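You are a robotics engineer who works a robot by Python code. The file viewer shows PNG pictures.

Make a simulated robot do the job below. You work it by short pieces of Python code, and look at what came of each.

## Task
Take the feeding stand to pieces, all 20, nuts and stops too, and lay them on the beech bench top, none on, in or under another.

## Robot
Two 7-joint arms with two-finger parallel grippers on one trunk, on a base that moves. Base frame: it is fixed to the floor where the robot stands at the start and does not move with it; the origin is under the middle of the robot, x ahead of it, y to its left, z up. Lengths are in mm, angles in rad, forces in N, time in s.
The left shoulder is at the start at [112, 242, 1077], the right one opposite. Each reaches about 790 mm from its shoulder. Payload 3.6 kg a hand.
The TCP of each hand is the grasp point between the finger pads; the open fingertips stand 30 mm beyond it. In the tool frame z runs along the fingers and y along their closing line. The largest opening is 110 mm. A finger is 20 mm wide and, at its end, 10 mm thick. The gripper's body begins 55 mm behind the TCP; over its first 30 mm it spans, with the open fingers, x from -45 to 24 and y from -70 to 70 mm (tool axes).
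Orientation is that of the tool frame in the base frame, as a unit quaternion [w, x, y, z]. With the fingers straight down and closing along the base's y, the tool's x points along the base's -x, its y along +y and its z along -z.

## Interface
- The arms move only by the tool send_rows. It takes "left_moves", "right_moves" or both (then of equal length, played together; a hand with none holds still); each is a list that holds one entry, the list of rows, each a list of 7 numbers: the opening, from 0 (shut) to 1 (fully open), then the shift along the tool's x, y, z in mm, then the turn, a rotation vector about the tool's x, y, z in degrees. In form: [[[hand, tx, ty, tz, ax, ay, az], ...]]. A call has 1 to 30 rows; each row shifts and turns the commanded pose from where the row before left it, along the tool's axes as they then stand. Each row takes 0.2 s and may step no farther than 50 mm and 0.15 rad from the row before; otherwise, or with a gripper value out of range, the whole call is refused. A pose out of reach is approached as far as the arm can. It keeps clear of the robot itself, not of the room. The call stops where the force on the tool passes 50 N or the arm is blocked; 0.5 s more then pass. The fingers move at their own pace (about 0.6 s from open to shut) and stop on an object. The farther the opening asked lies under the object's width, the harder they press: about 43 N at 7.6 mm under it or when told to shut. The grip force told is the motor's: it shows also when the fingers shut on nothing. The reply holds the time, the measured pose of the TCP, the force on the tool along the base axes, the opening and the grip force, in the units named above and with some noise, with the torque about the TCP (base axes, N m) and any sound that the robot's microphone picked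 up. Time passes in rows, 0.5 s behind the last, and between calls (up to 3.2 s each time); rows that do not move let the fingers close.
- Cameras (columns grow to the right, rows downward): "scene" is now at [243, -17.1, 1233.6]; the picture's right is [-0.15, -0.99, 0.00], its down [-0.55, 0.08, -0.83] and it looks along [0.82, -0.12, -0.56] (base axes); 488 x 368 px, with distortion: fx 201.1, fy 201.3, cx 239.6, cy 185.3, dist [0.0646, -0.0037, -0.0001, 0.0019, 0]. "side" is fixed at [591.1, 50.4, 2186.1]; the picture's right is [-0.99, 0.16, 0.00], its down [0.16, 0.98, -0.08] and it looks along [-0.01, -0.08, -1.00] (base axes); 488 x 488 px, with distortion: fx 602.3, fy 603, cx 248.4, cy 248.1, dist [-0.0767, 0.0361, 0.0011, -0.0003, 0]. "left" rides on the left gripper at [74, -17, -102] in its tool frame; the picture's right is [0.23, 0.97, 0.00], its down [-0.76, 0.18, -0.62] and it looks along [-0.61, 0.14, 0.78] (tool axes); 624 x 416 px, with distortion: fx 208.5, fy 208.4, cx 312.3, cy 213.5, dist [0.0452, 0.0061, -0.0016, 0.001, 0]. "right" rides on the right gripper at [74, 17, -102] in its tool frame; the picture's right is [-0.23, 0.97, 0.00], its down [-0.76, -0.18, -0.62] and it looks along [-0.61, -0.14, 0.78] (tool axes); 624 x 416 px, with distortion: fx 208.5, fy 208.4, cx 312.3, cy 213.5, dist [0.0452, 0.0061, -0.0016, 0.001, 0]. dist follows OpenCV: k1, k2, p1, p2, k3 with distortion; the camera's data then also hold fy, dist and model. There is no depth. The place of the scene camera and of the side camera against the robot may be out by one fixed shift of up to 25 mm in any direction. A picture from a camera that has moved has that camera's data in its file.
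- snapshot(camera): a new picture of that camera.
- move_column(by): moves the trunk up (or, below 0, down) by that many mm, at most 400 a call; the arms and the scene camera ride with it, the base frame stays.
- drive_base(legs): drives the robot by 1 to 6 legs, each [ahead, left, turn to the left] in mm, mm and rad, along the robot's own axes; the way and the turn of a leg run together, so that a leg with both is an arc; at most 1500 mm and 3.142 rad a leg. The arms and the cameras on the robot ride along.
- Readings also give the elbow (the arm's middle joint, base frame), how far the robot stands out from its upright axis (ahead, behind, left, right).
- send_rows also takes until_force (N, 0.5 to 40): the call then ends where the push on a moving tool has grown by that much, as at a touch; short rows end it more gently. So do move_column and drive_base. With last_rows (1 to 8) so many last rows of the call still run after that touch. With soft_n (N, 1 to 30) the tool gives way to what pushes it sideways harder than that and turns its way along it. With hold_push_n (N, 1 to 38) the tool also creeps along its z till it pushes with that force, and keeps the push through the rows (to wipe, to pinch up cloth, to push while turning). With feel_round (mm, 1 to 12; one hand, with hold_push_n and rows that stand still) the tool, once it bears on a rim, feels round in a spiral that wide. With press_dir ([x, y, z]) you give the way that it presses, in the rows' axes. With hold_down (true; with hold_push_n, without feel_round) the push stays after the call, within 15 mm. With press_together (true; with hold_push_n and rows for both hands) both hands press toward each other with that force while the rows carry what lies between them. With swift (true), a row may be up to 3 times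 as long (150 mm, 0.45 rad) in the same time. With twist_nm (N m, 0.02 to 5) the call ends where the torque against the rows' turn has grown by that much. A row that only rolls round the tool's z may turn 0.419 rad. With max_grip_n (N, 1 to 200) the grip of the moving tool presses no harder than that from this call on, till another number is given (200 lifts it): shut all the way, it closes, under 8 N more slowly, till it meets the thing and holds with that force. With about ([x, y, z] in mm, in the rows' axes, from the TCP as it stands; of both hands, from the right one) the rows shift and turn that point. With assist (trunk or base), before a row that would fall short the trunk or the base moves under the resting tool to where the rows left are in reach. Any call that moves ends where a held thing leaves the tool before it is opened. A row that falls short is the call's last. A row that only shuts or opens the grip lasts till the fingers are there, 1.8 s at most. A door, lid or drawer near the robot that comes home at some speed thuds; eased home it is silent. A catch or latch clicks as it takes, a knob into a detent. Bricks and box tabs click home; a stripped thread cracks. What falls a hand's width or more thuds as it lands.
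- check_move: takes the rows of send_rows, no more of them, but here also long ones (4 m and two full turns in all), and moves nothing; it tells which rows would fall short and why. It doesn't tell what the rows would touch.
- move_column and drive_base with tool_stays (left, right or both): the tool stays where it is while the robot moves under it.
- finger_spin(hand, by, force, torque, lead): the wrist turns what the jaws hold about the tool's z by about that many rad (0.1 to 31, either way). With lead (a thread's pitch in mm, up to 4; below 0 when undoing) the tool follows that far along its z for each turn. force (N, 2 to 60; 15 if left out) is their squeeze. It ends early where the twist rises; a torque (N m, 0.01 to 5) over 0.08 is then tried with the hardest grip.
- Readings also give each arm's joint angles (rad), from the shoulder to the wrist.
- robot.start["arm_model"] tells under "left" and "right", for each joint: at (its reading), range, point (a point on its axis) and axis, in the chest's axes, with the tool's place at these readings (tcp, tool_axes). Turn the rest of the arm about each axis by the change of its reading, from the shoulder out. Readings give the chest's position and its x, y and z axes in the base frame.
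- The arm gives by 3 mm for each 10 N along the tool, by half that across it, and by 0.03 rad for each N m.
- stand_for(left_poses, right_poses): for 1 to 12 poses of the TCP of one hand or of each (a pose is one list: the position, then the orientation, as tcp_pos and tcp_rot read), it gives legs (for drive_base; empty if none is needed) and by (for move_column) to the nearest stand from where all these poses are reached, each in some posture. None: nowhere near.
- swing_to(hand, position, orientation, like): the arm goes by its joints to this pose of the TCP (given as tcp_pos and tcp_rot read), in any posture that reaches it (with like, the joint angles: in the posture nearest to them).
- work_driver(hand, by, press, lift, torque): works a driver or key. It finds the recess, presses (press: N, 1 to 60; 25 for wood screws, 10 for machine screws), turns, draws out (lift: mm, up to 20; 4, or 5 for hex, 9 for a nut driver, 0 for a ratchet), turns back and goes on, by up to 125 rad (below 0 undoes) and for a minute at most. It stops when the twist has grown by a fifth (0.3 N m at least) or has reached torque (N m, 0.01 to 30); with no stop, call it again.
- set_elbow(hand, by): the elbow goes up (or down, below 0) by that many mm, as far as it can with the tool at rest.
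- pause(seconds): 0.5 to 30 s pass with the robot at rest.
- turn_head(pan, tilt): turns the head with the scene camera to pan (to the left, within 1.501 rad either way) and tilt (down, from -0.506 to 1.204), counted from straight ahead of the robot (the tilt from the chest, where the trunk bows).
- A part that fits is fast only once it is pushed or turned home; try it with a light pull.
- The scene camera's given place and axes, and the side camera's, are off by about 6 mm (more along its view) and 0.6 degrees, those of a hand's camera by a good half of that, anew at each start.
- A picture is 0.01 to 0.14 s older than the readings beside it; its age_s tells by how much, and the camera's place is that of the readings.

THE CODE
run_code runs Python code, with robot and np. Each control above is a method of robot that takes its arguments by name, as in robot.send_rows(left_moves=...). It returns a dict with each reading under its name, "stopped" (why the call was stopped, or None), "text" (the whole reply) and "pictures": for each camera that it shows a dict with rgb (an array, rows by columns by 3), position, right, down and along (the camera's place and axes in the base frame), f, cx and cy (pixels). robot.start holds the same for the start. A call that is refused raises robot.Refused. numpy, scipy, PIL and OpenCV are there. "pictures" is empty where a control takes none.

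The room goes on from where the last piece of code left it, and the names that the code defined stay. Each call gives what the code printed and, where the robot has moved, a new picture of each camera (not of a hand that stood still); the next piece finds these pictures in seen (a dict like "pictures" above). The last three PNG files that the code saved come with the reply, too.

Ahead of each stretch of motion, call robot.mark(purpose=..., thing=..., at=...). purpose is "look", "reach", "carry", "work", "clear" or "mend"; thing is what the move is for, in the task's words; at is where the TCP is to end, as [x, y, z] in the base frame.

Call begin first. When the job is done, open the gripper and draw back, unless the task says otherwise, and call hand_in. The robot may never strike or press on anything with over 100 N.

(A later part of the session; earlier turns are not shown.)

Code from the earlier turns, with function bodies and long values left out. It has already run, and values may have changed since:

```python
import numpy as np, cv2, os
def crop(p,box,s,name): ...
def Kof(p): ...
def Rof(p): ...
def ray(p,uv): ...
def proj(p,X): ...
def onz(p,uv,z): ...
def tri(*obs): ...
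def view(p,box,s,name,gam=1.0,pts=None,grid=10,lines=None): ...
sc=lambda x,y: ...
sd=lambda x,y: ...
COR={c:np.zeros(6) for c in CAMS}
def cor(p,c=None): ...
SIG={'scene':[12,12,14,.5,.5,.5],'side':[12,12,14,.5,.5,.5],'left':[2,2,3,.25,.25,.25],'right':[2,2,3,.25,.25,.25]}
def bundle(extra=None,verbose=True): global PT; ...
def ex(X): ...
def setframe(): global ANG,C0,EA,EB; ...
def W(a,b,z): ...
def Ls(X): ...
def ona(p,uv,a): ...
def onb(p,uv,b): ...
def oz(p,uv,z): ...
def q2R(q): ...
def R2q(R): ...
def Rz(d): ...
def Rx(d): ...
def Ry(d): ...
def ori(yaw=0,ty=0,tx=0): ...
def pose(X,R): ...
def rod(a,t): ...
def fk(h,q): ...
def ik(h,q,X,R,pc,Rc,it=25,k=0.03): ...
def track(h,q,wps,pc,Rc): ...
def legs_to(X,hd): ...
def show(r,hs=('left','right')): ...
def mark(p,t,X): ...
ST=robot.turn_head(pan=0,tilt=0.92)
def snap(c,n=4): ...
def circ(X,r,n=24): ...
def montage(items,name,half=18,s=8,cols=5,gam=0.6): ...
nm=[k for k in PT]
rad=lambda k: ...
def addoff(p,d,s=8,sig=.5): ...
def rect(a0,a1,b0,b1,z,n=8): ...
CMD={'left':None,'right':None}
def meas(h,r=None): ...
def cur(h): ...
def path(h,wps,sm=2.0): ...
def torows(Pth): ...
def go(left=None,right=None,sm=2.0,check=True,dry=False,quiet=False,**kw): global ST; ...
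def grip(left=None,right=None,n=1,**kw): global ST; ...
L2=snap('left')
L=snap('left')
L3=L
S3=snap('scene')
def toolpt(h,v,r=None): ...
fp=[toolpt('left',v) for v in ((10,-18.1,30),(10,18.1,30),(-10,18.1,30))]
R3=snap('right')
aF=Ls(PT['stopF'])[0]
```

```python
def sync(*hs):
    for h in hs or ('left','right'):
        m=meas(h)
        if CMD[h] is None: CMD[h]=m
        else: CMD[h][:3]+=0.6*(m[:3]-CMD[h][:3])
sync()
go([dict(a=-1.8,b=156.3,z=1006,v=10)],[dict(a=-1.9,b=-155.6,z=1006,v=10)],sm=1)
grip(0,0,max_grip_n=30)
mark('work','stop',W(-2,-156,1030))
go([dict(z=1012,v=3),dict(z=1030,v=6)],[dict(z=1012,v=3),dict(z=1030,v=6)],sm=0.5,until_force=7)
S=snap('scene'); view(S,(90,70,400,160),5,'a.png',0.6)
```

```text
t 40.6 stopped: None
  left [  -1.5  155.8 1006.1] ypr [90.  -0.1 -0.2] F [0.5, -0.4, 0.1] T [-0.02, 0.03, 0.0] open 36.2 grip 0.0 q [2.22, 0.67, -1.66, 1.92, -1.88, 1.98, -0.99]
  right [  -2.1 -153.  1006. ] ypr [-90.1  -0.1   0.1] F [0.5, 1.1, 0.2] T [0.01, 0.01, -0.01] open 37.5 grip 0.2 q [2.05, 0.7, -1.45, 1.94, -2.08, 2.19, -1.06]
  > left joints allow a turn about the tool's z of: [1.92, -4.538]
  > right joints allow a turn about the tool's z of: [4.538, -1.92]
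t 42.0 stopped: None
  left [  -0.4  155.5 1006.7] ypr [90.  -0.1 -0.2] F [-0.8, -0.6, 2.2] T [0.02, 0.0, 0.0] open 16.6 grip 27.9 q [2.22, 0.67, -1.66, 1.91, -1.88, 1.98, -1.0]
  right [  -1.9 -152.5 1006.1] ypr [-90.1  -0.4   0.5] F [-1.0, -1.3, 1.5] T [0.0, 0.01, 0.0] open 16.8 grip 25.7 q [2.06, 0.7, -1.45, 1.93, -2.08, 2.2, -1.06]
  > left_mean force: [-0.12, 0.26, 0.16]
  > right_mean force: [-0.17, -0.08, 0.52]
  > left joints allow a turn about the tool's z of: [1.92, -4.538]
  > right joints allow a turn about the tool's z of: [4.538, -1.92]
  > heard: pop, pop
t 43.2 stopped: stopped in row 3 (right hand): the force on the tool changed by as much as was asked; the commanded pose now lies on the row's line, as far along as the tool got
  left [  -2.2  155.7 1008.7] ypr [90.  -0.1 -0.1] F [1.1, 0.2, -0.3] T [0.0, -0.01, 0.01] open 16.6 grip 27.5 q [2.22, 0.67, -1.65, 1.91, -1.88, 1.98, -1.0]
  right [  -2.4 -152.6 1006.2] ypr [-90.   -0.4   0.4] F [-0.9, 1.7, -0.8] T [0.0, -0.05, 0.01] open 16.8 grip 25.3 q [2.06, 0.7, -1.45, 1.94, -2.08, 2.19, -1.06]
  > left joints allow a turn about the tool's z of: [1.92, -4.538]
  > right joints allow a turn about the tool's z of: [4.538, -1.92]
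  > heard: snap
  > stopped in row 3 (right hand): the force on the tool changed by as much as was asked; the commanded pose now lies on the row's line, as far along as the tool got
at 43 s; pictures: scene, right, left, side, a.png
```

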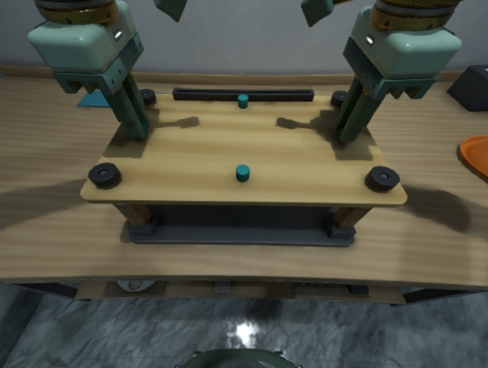

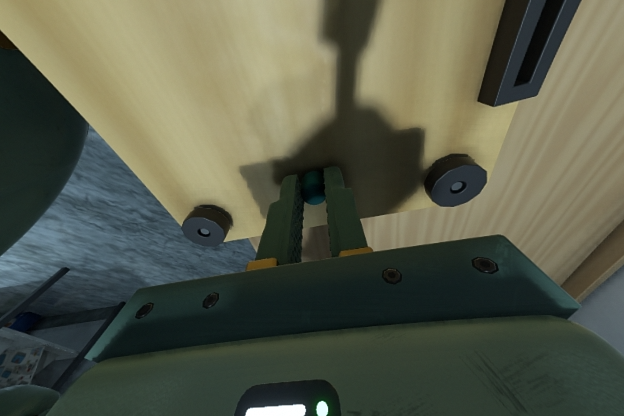

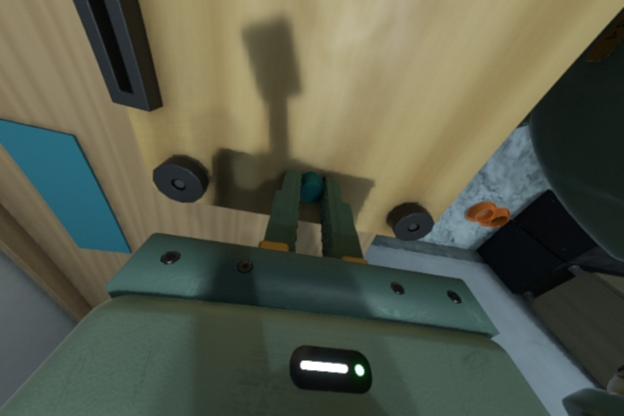

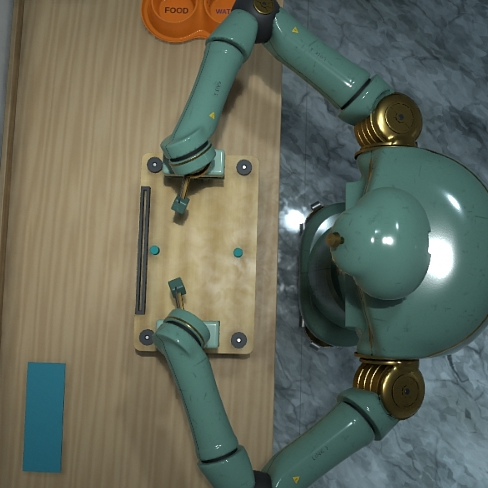

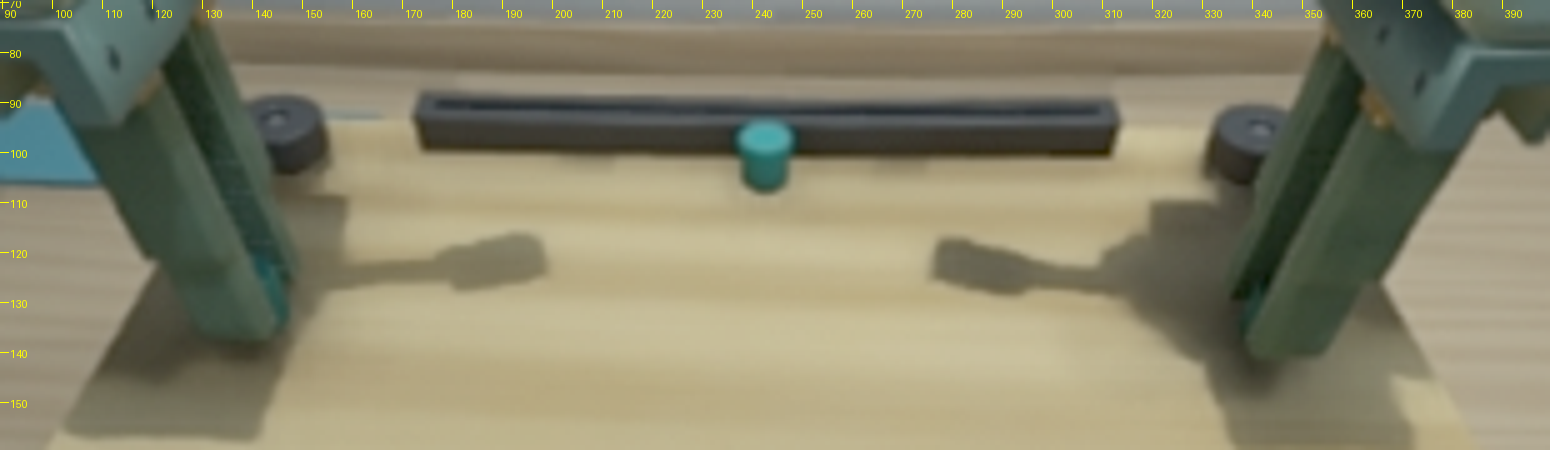

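```python
go([dict(z=1016,v=2.5)],[dict(z=1014,v=2.5)],sm=0.5,until_force=16)
S=snap('scene'); view(S,(70,70,420,260),4,'a.png',0.6,pts=proj(cor(S),[PT[k] for k in nm[2:]]))
```

```text
t 44.5 stopped: None
  left [  -0.6  156.3 1015.3] ypr [90.  -0.1 -0.2] F [0.2, 0.4, -0.1] T [0.01, 0.01, 0.0] open 16.6 grip 28.0 q [2.24, 0.66, -1.65, 1.9, -1.87, 2.0, -1.01]
  right [  -1.6 -154.1 1013.4] ypr [-90.   -0.4   0.4] F [0.4, 0.2, 0.6] T [0.03, -0.02, 0.01] open 16.8 grip 25.1 q [2.08, 0.7, -1.45, 1.92, -2.07, 2.21, -1.07]
  > left joints allow a turn about the tool's z of: [1.92, -4.538]
  > right joints allow a turn about the tool's z of: [4.538, -1.92]
  > heard: pop
at 44 s; pictures: scene, right, left, side, a.png
```

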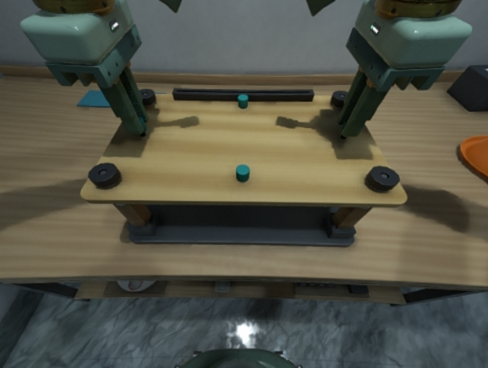

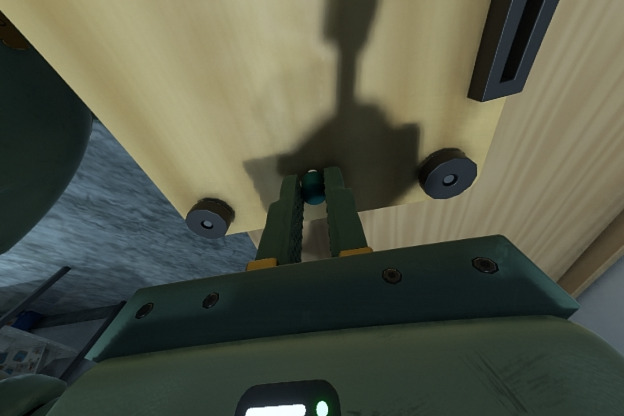

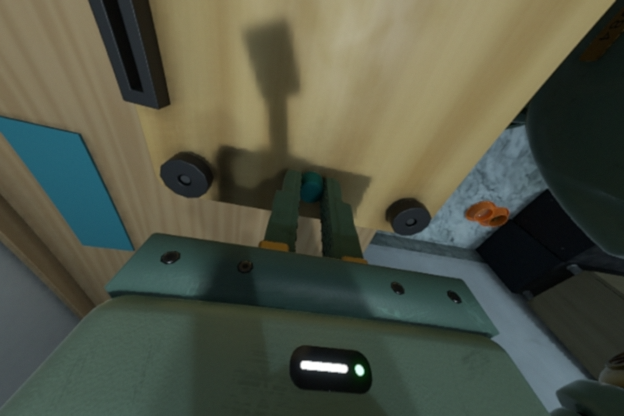

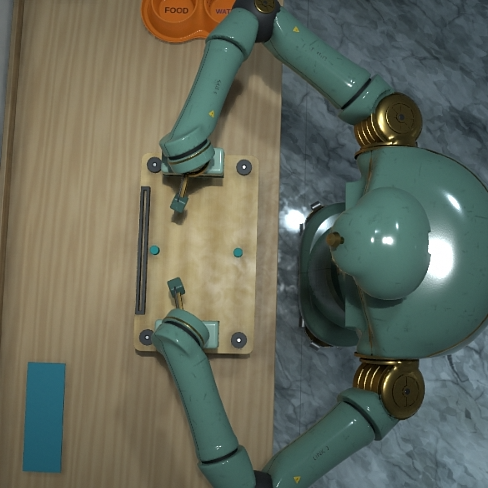

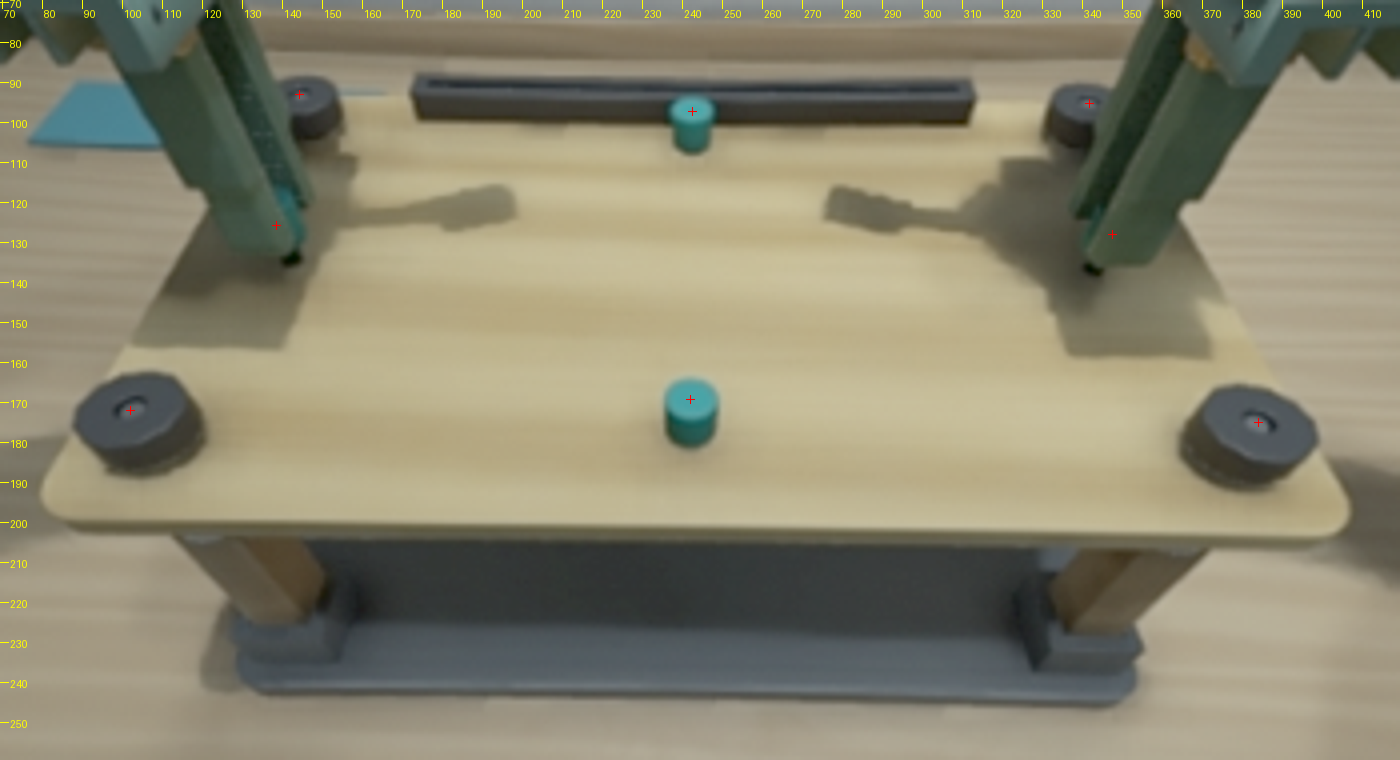

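```python
mark('carry','stop',W(150,-290,865))
sync()
go([dict(z=1028,v=8),dict(z=1050,b=170,v=20)],[dict(z=1028,v=8),dict(z=1050,b=-170,v=20)],sm=1)
S=snap('scene',8); view(S,(90,70,170,150),12,'a.png',0.6); view(S,(320,70,400,150),12,'b.png',0.6)
```

```text
t 46.0 stopped: None
  left [  -1.6  169.8 1049.4] ypr [90.  -0.1 -0.2] F [0.3, 0.3, -1.0] T [-0.01, -0.01, 0.01] open 16.6 grip 27.5 q [2.32, 0.68, -1.65, 1.86, -1.84, 2.07, -1.1]
  right [  -0.7 -168.5 1047.5] ypr [-90.   -0.4   0.5] F [0.2, -0.1, -0.5] T [-0.01, -0.02, 0.01] open 16.8 grip 25.7 q [2.17, 0.72, -1.47, 1.88, -2.04, 2.28, -1.17]
  > left joints allow a turn about the tool's z of: [1.92, -4.538]
  > right joints allow a turn about the tool's z of: [4.538, -1.92]
at 46 s; pictures: scene, right, left, side, a.png, b.png
```

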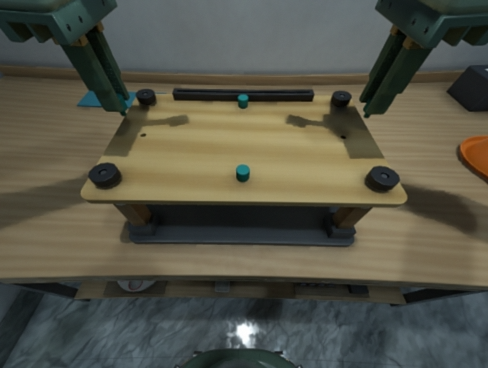

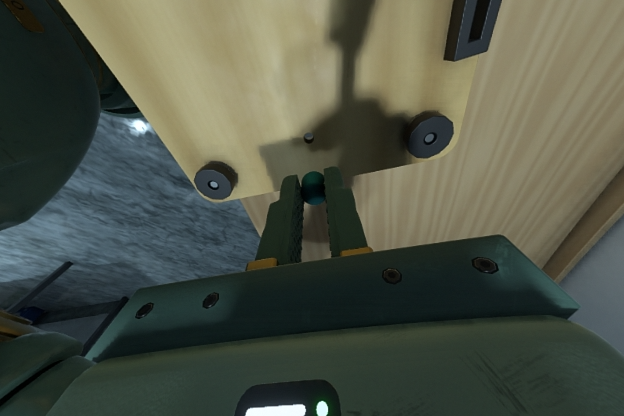

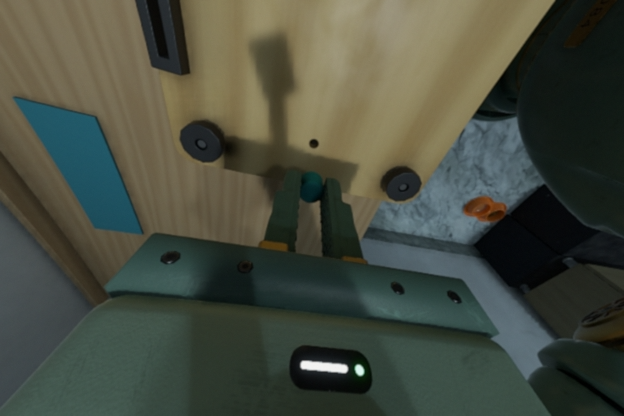

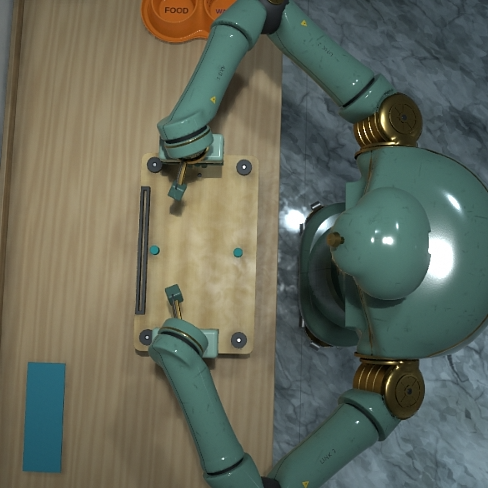

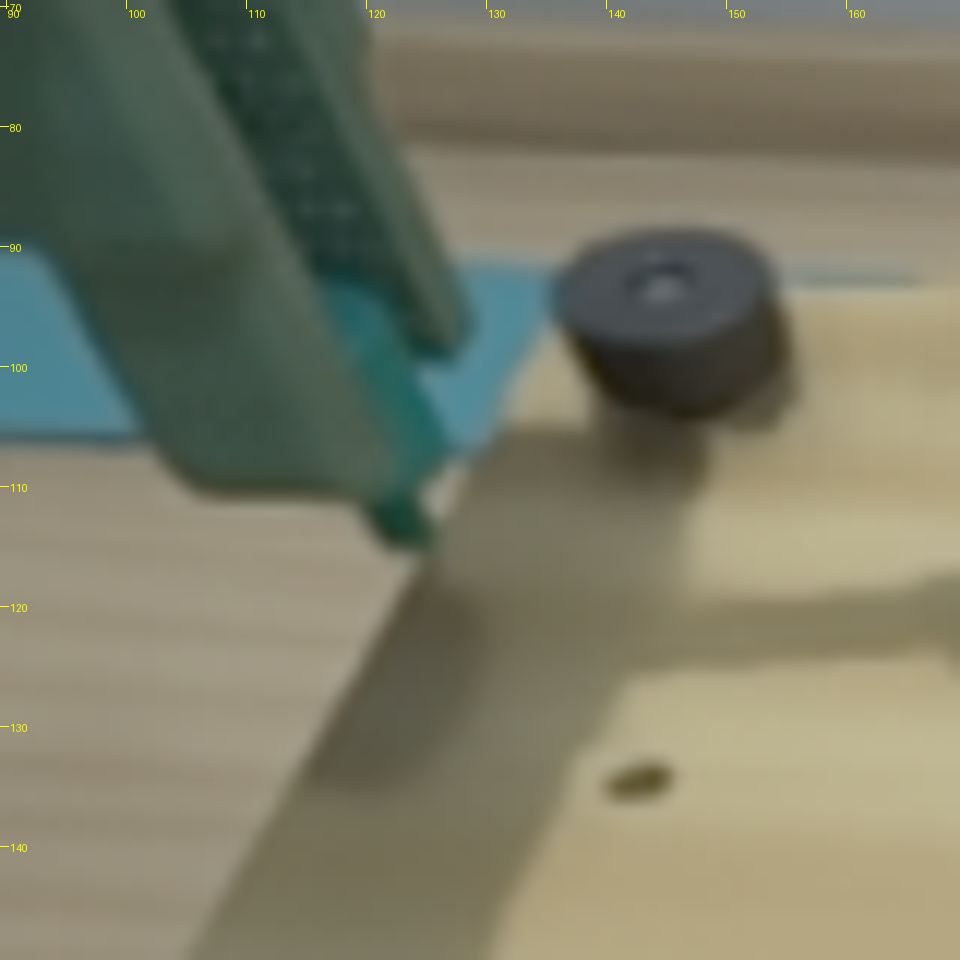

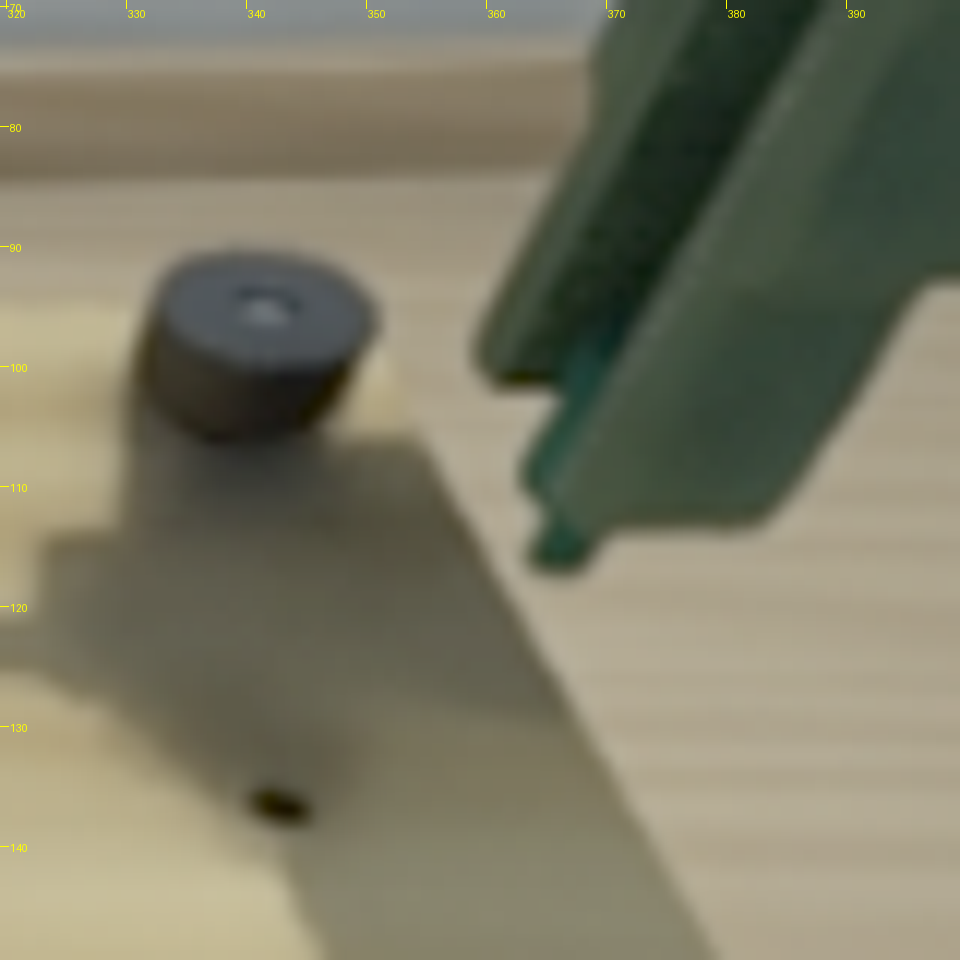

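```python
ZB=823
def mir(w): return [{k:(-v if k in ('b','db','yaw','dyaw','tx','dtx') else v) for k,v in d.items()} for d in w]
sync()
wl=[dict(a=40,b=305,z=1050,yaw=140,ty=10,tx=0),dict(a=185,b=305,z=900,yaw=180,ty=60),dict(a=195,b=300,z=860,v=16)]
wr=mir([dict(a=50,b=320,z=1050,yaw=140,ty=10,tx=0),dict(a=225,b=320,z=900,yaw=180,ty=60),dict(a=235,b=320,z=862,v=16)])
go(wl,wr)
go(left=[dict(z=840,v=3)],sm=0.5,until_force=2.5)
go(right=[dict(z=840,v=3)],sm=0.5,until_force=2.5)
```

```text
left hand would fall short: row 17, 18, 19 (row 17: joint 5 at its end (1 is at the shoulder); short by 18.0 mm and 0.052 rad; another posture of the arm reaches the last pose; with assist the robot looks for a place from which the rows are in reach)
right hand would fall short: row 17, 18, 19 (row 17: joint 5 at its end (1 is at the shoulder); short by 5.0 mm and 0.017 rad; another posture of the arm reaches the last pose; with assist the robot looks for a place from which the rows are in reach)
Traceback (most recent call last):
  File "code23", line 7, in <module>
    go(wl,wr)
    ~~^^^^^^^
  File "code10", line 38, in go
    if 'short' in t and 'would fall short' in t: print(t); raise RuntimeError('short')
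                                                           ^^^^^^^^^^^^^^^^^^^^^^^^^^^
RuntimeError: short
at 46 s; pictures: scene, side
```

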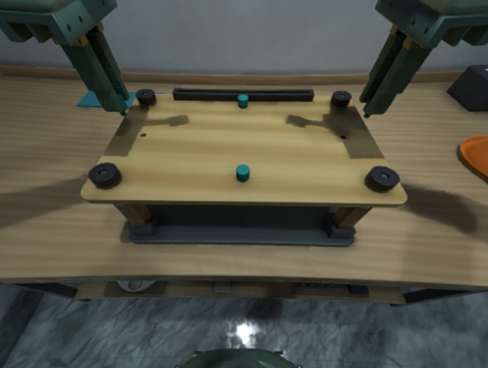

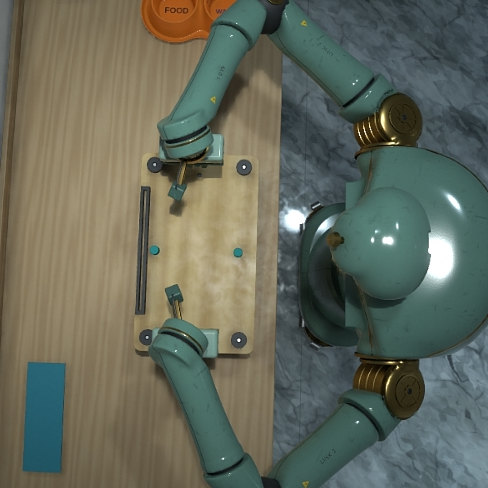

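```python
wl=[dict(a=40,b=305,z=1050,yaw=130,ty=10,tx=0),dict(a=195,b=285,z=900,yaw=158,ty=60),dict(a=205,b=278,z=860,v=16)]
wr=mir([dict(a=50,b=315,z=1050,yaw=130,ty=10,tx=0),dict(a=235,b=295,z=900,yaw=160,ty=60),dict(a=245,b=290,z=862,v=16)])
go(wl,wr)
go(left=[dict(z=840,v=3)],sm=0.5,until_force=2.5)
go(right=[dict(z=840,v=3)],sm=0.5,until_force=2.5)
view(snap('left'),(240,120,390,270),6,'a.png',0.6); view(snap('right'),(240,120,390,270),6,'b.png',0.6)
```

```text
t 50.0 stopped: None
  left [205.4 277.7 862.2] ypr [157.6  60.    0.4] F [-0.3, -0.8, -0.3] T [-0.03, -0.04, 0.0] open 16.6 grip 27.8 q [1.41, 1.0, -1.38, 1.68, -2.51, 0.55, 0.51]
  right [ 245.  -291.2  864.3] ypr [-160.1   60.2    0.4] F [0.3, 0.2, 0.4] T [0.0, 0.0, 0.05] open 16.8 grip 26.1 q [1.23, 0.9, -1.04, 1.51, -2.37, 0.64, 0.15]
  > left joints allow a turn about the tool's z of: [4.189, -3.665]
  > right joints allow a turn about the tool's z of: [3.665, -4.363]
t 52.0 stopped: stopped in row 8 (left hand): the force on the tool changed by as much as was asked; the commanded pose now lies on the row's line, as far along as the tool got
  left [204.6 278.7 846.9] ypr [157.7  59.8   0.3] F [0.5, -0.3, -0.1] T [0.01, -0.02, 0.01] open 16.6 grip 27.6 q [1.38, 0.99, -1.36, 1.66, -2.53, 0.52, 0.52]
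  > left joints allow a turn about the tool's z of: [4.189, -3.665]
  > stopped in row 8 (left hand): the force on the tool changed by as much as was asked; the commanded pose now lies on the row's line, as far along as the tool got
t 54.2 stopped: stopped in row 8 (right hand): the force on the tool changed by as much as was asked; the commanded pose now lies on the row's line, as far along as the tool got
  right [ 244.8 -290.9  848.3] ypr [-159.9   60.2    0.3] F [0.2, -0.3, 0.3] T [0.0, -0.02, -0.02] open 16.8 grip 25.5 q [1.19, 0.89, -1.03, 1.48, -2.37, 0.6, 0.15]
  > right joints allow a turn about the tool's z of: [3.84, -4.363]
  > stopped in row 8 (right hand): the force on the tool changed by as much as was asked; the commanded pose now lies on the row's line, as far along as the tool got
at 54 s; pictures: scene, right, left, side, a.png, b.png
```

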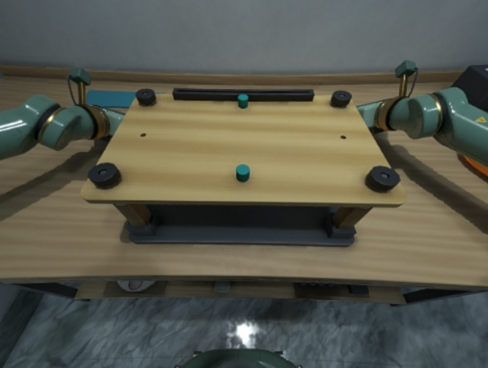

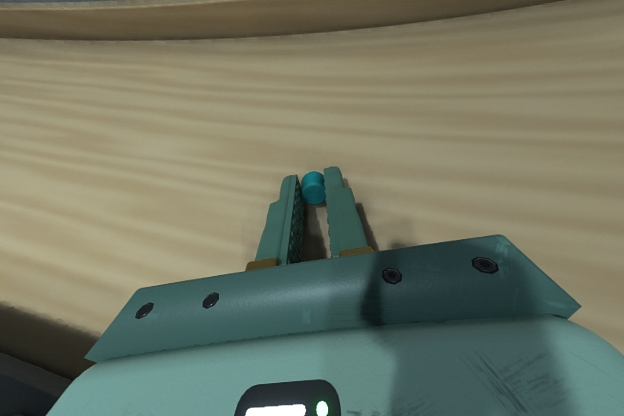

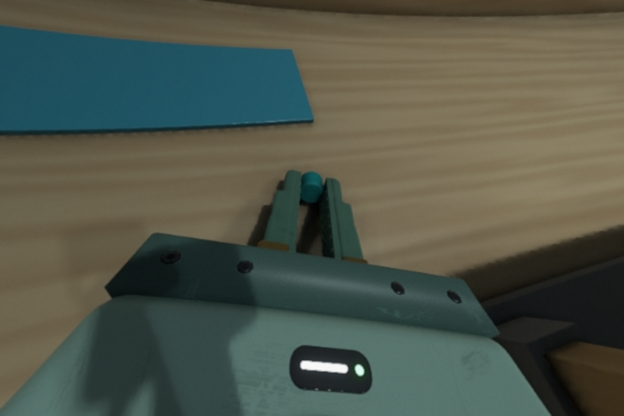

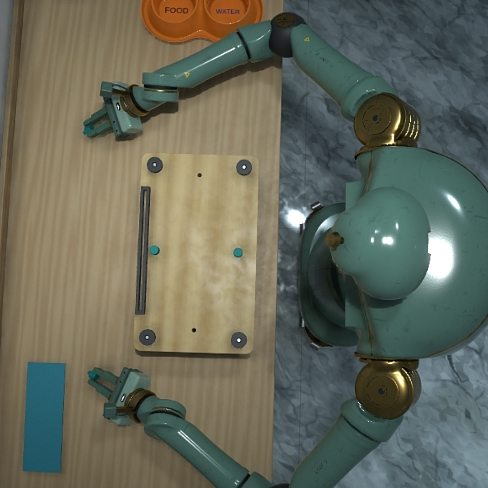

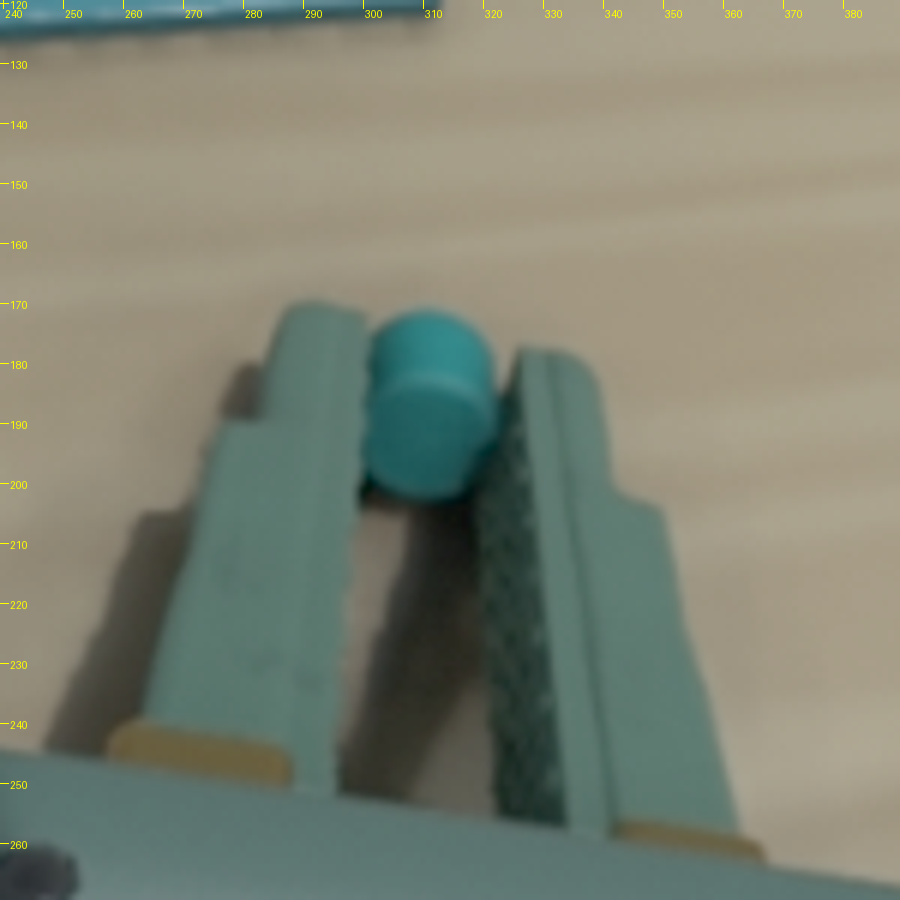

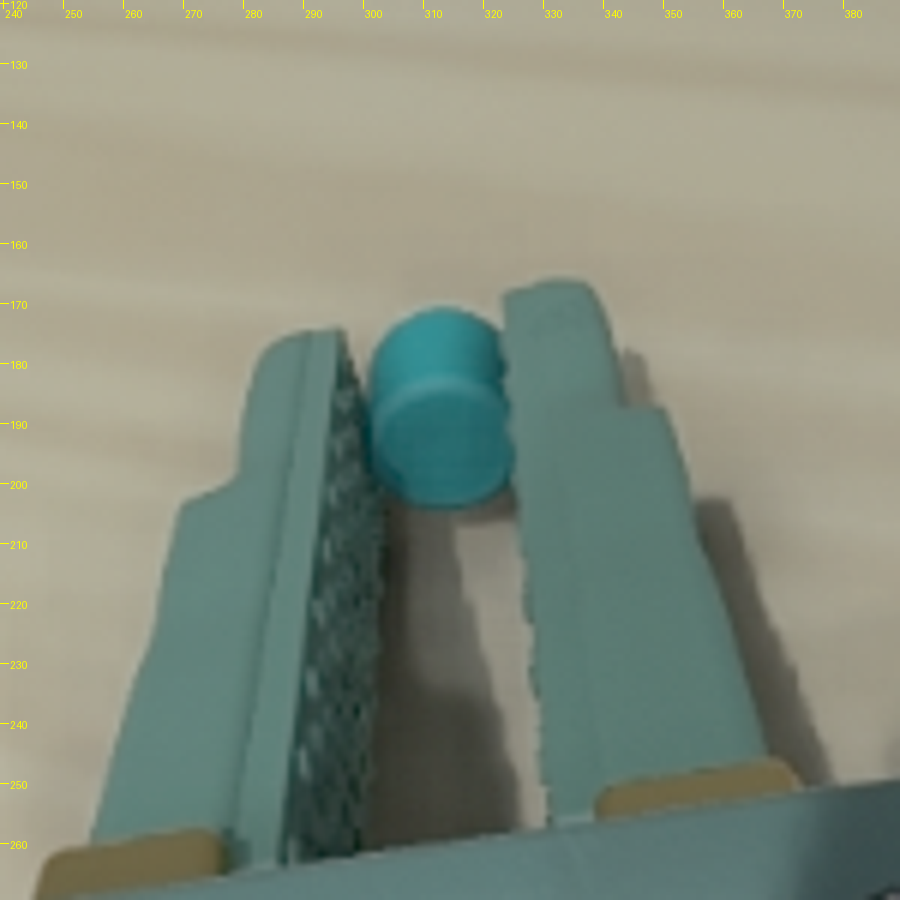

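```python
mark('clear','stop',W(230,-300,890))
go([dict(o=22,t=1),dict(t=2),dict(o=30,t=1)],[dict(o=22,t=1),dict(t=2),dict(o=30,t=1)],sm=0,check=False)
view(snap('left'),(240,120,390,270),5,'a.png',0.6); view(snap('right'),(240,120,390,270),5,'b.png',0.6)
```

```text
t 55.7 stopped: None
  left [204.7 278.7 847.2] ypr [157.7  59.7   0.2] F [0.0, 0.0, 1.1] T [-0.01, -0.01, 0.02] open 30.0 grip 0.1 q [1.38, 0.99, -1.37, 1.66, -2.53, 0.52, 0.52]
  right [ 245.  -290.9  847.9] ypr [-160.2   60.2    0.5] F [-0.3, -0.9, -0.6] T [0.01, 0.0, 0.01] open 29.6 grip 0.0 q [1.19, 0.89, -1.03, 1.48, -2.37, 0.61, 0.15]
  > left_mean force: [0.2, -0.1, 0.11]
  > right_mean force: [0.01, 0.3, -0.14]
  > left joints allow a turn about the tool's z of: [4.189, -3.665]
  > right joints allow a turn about the tool's z of: [3.84, -4.363]
at 56 s; pictures: scene, right, left, side, a.png, b.png
```

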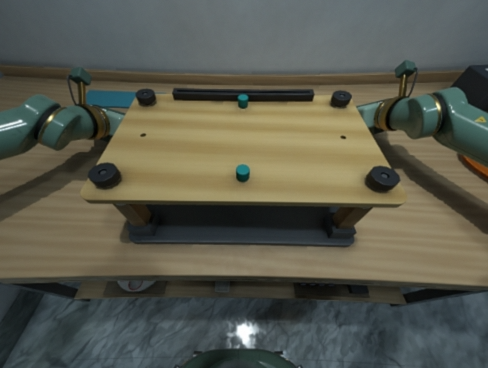

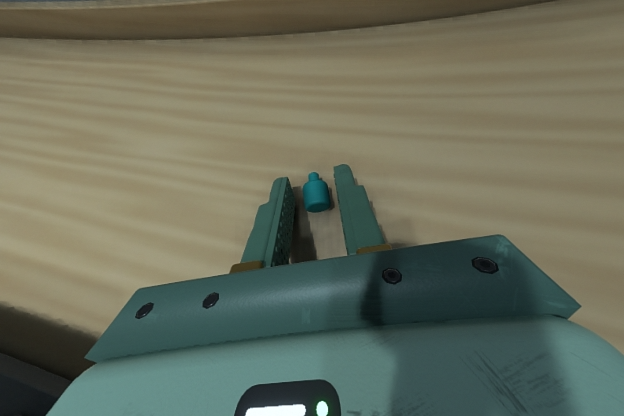

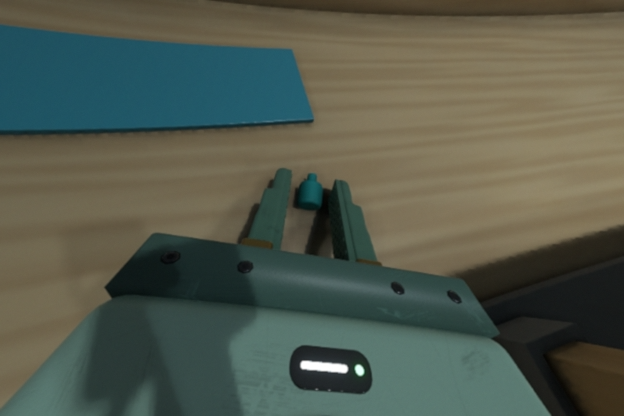

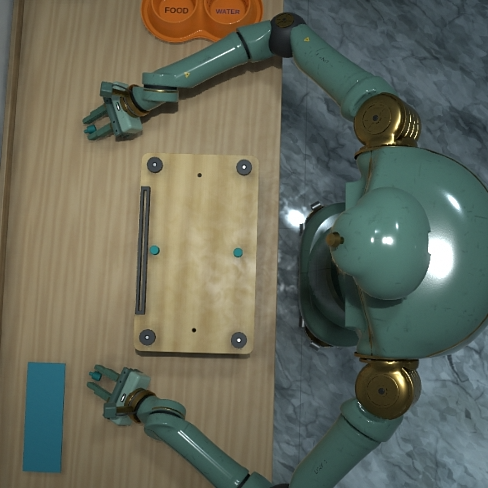

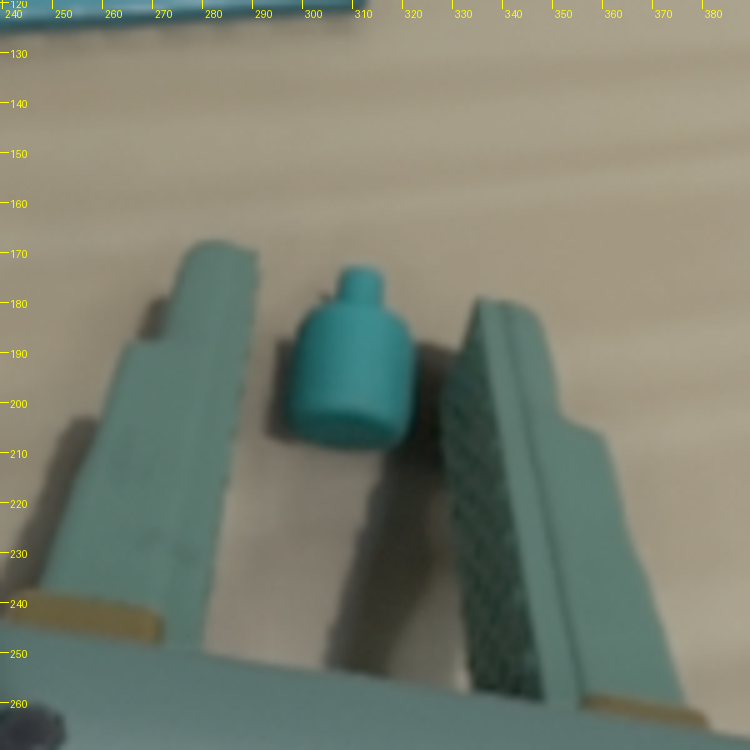

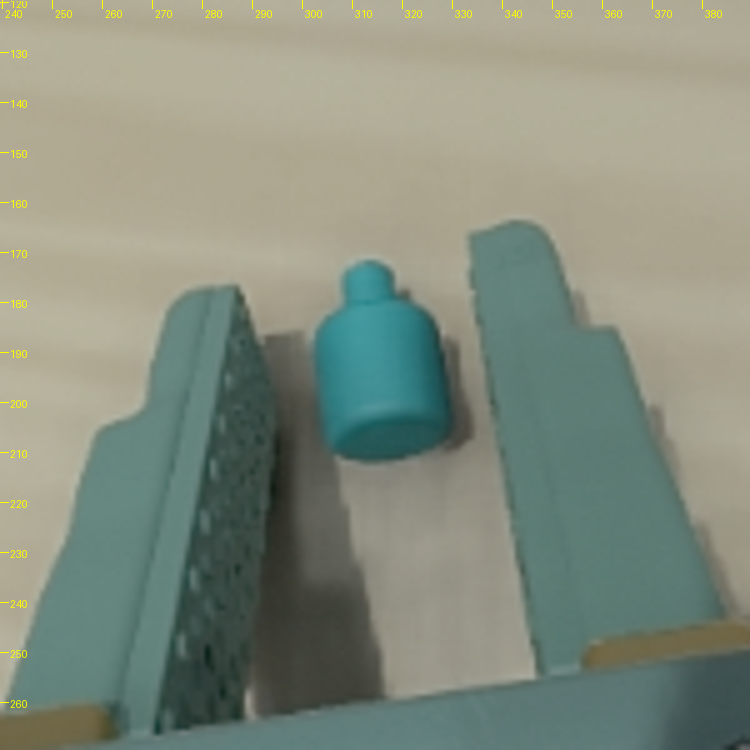

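```python
mark('reach','stop and nut',W(80,0.6,1006.5))
sync()
wl=[dict(da=-12,db=5,dz=30,v=14),dict(a=90,b=310,z=1040,ty=20,yaw=130,tx=0,o=50),dict(a=-92.5,b=172.7,z=1052,ty=0,yaw=90),dict(z=1028,v=12)]
wr=[dict(da=-12,db=-5,dz=30,v=14),dict(a=150,b=-290,z=1045,ty=20,yaw=-170,tx=0,o=38),dict(a=80,b=0,z=1052,ty=0,yaw=-180),dict(z=1028,v=12)]
go(wl,wr)
L=snap('left');R=snap('right'); montage([(L,'nutFL',PT['nutFL'],16),(R,'stopB',PT['stopB'],9)],'a.png',half=50,s=7)
```

```text
t 60.0 stopped: None
  left [ -92.9  175.  1028.5] ypr [89.9  0.  -0.3] F [-0.2, 0.6, -0.9] T [0.01, -0.01, 0.01] open 50.1 grip 0.0 q [2.3, 0.81, -1.56, 2.23, -1.77, 2.02, -0.82]
  right [  81.7    1.4 1026.6] ypr [179.8   0.1  -0.1] F [-0.4, -0.2, 0.1] T [0.04, 0.02, -0.03] open 36.6 grip 0.1 q [2.03, 0.12, -1.4, 1.25, -2.28, 2.29, 0.34]
  > left joints allow a turn about the tool's z of: [2.094, -4.189]
  > right joints allow a turn about the tool's z of: [2.967, -3.491]
at 60 s; pictures: scene, right, left, side, a.png
```

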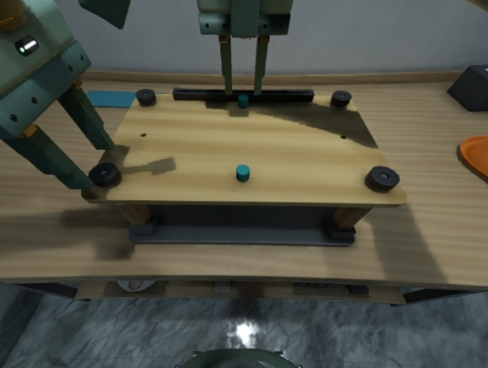

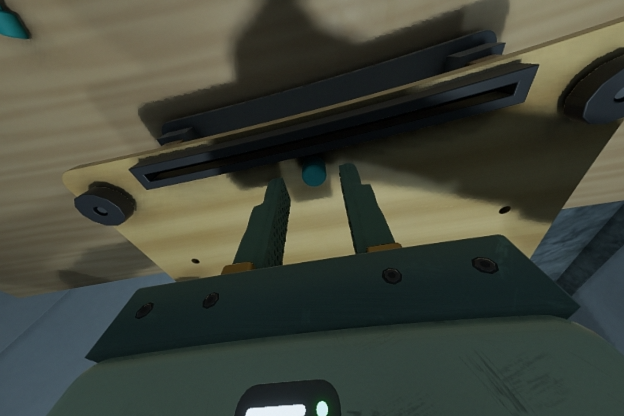

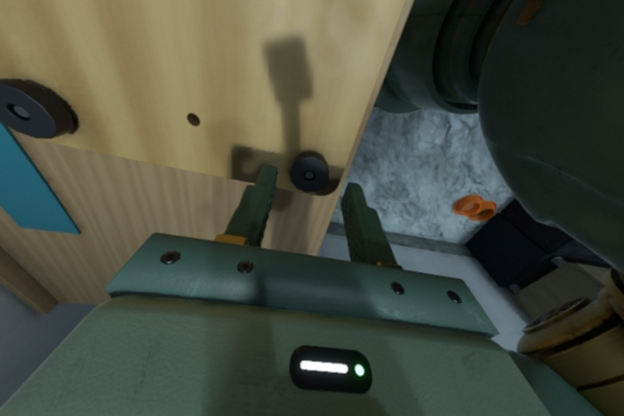

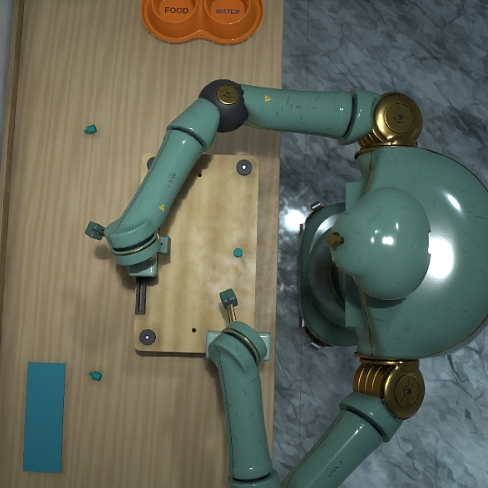

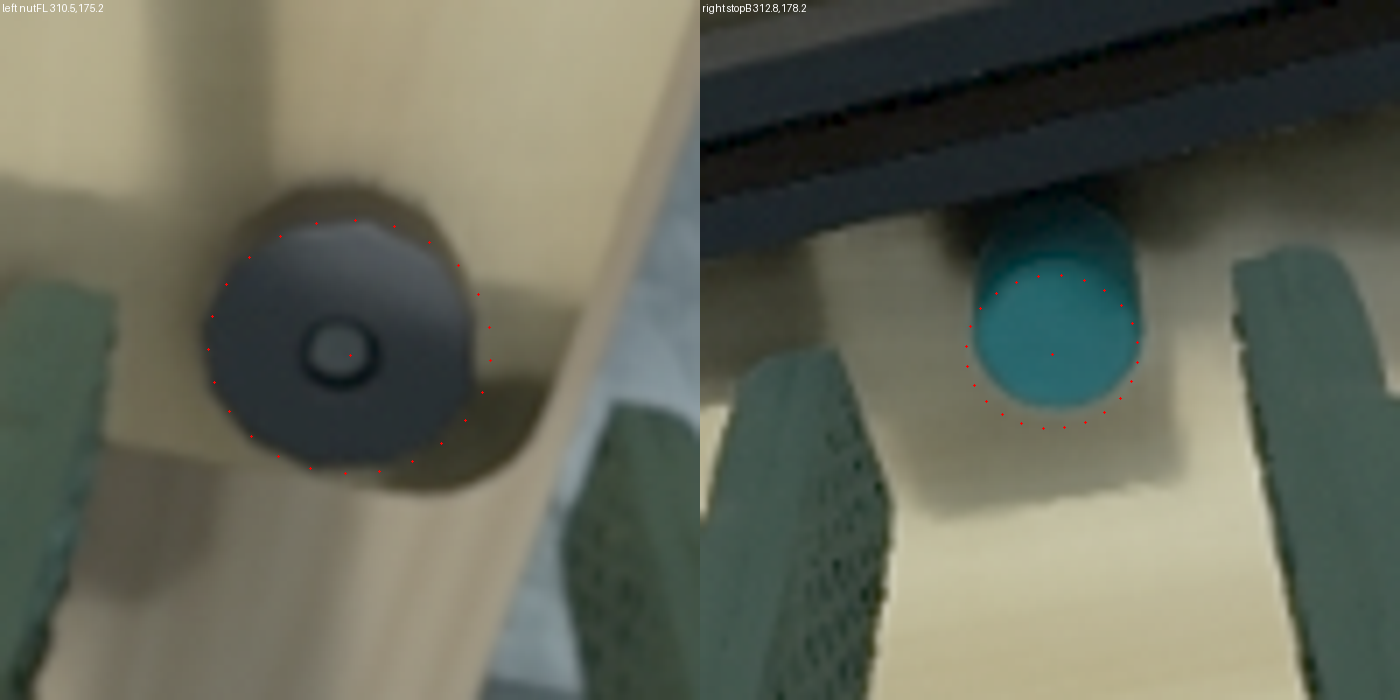

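```python
addoff(L,dict(nutFL=(-10,0)),s=7); addoff(R,dict(stopB=(5,-20)),s=7)
bundle(ex,verbose=False)
for k in PT: print(k,Ls(PT[k]))
sync()
go([dict(a=-91.6,b=172.7,z=1007,v=10)],[dict(a=81.5,b=0.8,z=1006.5,v=10)],sm=1,until_force=8)
grip(right=0,max_grip_n=30)
mark('work','stop',W(81.5,0.8,1026))
go(right=[dict(z=1014,v=2.5),dict(z=1026,v=6)],sm=0.5,until_force=16)
```

```text
guardL [ 104.9  120.4 1057.6]
guardR [ 105.  -120.2 1057.6]
nutBL [ 88.9 172.5 989.7]
nutBR [  87.8 -172.3  989.7]
nutFL [-91.9 172.4 989.6]
nutFR [ -92.2 -171.6  989.7]
stopB [ 82.1   0.1 990. ]
stopF [-84.7   0.6 989.9]
stopL [ -1.7 156.  990. ]
stopR [  -2.  -156.1  990. ]
t 61.6 stopped: None
  left [ -90.7  171.7 1007.2] ypr [89.9  0.  -0.3] F [-0.8, 0.6, -0.9] T [0.02, -0.01, -0.01] open 50.1 grip 0.1 q [2.27, 0.81, -1.6, 2.26, -1.79, 1.96, -0.77]
  right [  83.     1.9 1006.9] ypr [179.8   0.1  -0.1] F [0.8, -0.5, 0.1] T [-0.01, 0.03, -0.01] open 36.6 grip 0.0 q [1.96, 0.13, -1.37, 1.27, -2.34, 2.29, 0.35]
  > left joints allow a turn about the tool's z of: [2.269, -4.189]
  > right joints allow a turn about the tool's z of: [2.967, -3.491]
t 63.4 stopped: None
  right [  82.8    0.4 1007.8] ypr [179.8  -0.2  -0.1] F [-0.1, 0.3, 2.6] T [-0.01, 0.04, -0.05] open 16.4 grip 25.9 q [1.97, 0.12, -1.38, 1.27, -2.33, 2.29, 0.35]
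  > left_mean force: [-0.1, 0.02, -0.27]
  > right_mean force: [-0.15, 0.13, 0.32]
  > right joints allow a turn about the tool's z of: [2.967, -3.491]
  > heard: pop
t 64.9 stopped: None
  right [  81.3    0.2 1026.6] ypr [179.8  -0.1  -0.1] F [-0.7, 0.1, -0.6] T [-0.01, 0.02, -0.03] open 16.4 grip 25.4 q [2.02, 0.11, -1.38, 1.24, -2.31, 2.31, 0.32]
  > right joints allow a turn about the tool's z of: [2.967, -3.491]
at 65 s; pictures: scene, right, left, side
```

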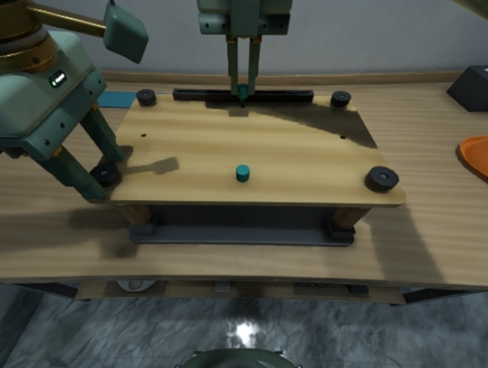

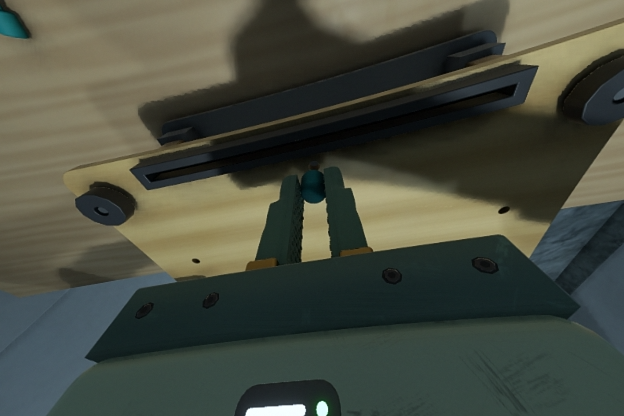

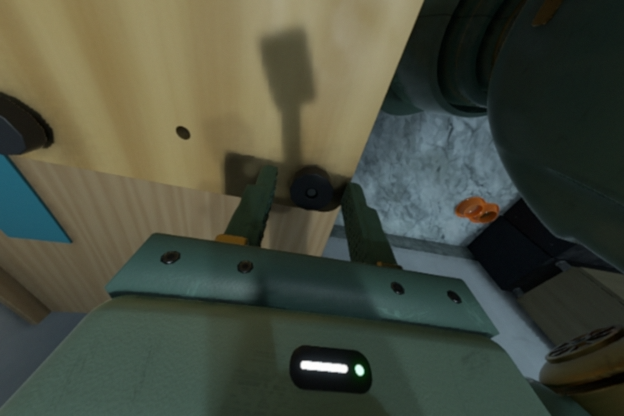

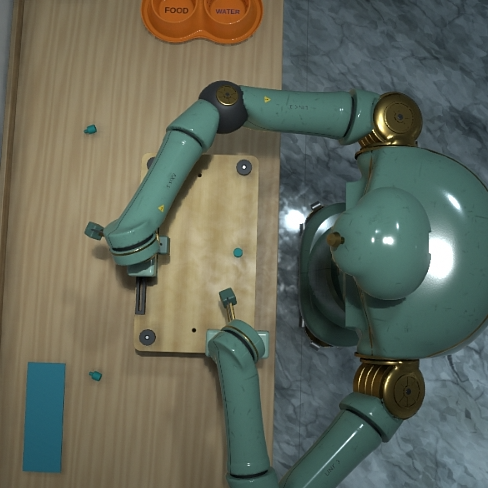

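```python
mark('carry','stop',W(240,-365,848))
sync('right')
go(right=[dict(z=1052,b=-20,v=22),dict(a=130,b=-315,z=1052,yaw=-170,ty=20,tx=0),dict(a=230,b=-368,z=900,yaw=-165,ty=60),dict(a=240,b=-365,z=858,v=16)])
st=go(right=[dict(z=840,v=3)],sm=0.5,until_force=2.5)
assert st
mark('clear','stop',W(228,-370,880))
go(right=[dict(o=22,t=1),dict(t=2),dict(o=30,t=1)],sm=0,check=False,quiet=True)
mark('reach','nut',W(88,-172,1007))
go(right=[dict(da=-12,db=-4,dz=30,v=14),dict(a=140,b=-300,z=1040,ty=20,yaw=-175,tx=0,o=50),dict(a=88.3,b=-172.3,z=1052,ty=0,yaw=-180),dict(z=1028,v=12)])
R=snap('right'); L4=snap('left'); S4=snap('scene'); montage([(L4,'nutFL',PT['nutFL'],16),(R,'nutBR',PT['nutBR'],16)],'a.png',half=50,s=7)
```

```text
t 69.0 stopped: None
  right [ 238.2 -366.7  858.5] ypr [-165.2   59.9   -0.2] F [0.1, 0.5, -1.1] T [0.02, 0.03, 0.02] open 16.4 grip 25.4 q [1.21, 1.01, -1.04, 1.46, -2.26, 0.57, 0.12]
  > right joints allow a turn about the tool's z of: [3.84, -4.363]
t 70.8 stopped: stopped in row 6 (right hand): the force on the tool changed by as much as was asked; the commanded pose now lies on the row's line, as far along as the tool got
  right [ 239.4 -366.1  846.8] ypr [-165.2   59.9   -0.2] F [0.2, -0.4, 0.8] T [0.0, -0.04, 0.06] open 16.4 grip 26.2 q [1.18, 1.0, -1.03, 1.44, -2.26, 0.55, 0.12]
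  > right joints allow a turn about the tool's z of: [3.84, -4.363]
  > stopped in row 6 (right hand): the force on the tool changed by as much as was asked; the commanded pose now lies on the row's line, as far along as the tool got
t 75.7 stopped: None
  right [  87.1 -172.7 1029. ] ypr [-179.5    0.2   -0.1] F [-0.2, 0.3, 1.0] T [-0.01, 0.0, -0.01] open 48.4 grip 0.1 q [2.03, 0.59, -1.4, 1.53, -2.3, 2.35, 0.1]
  > right joints allow a turn about the tool's z of: [3.142, -3.142]
at 76 s; pictures: scene, right, side, a.png
```

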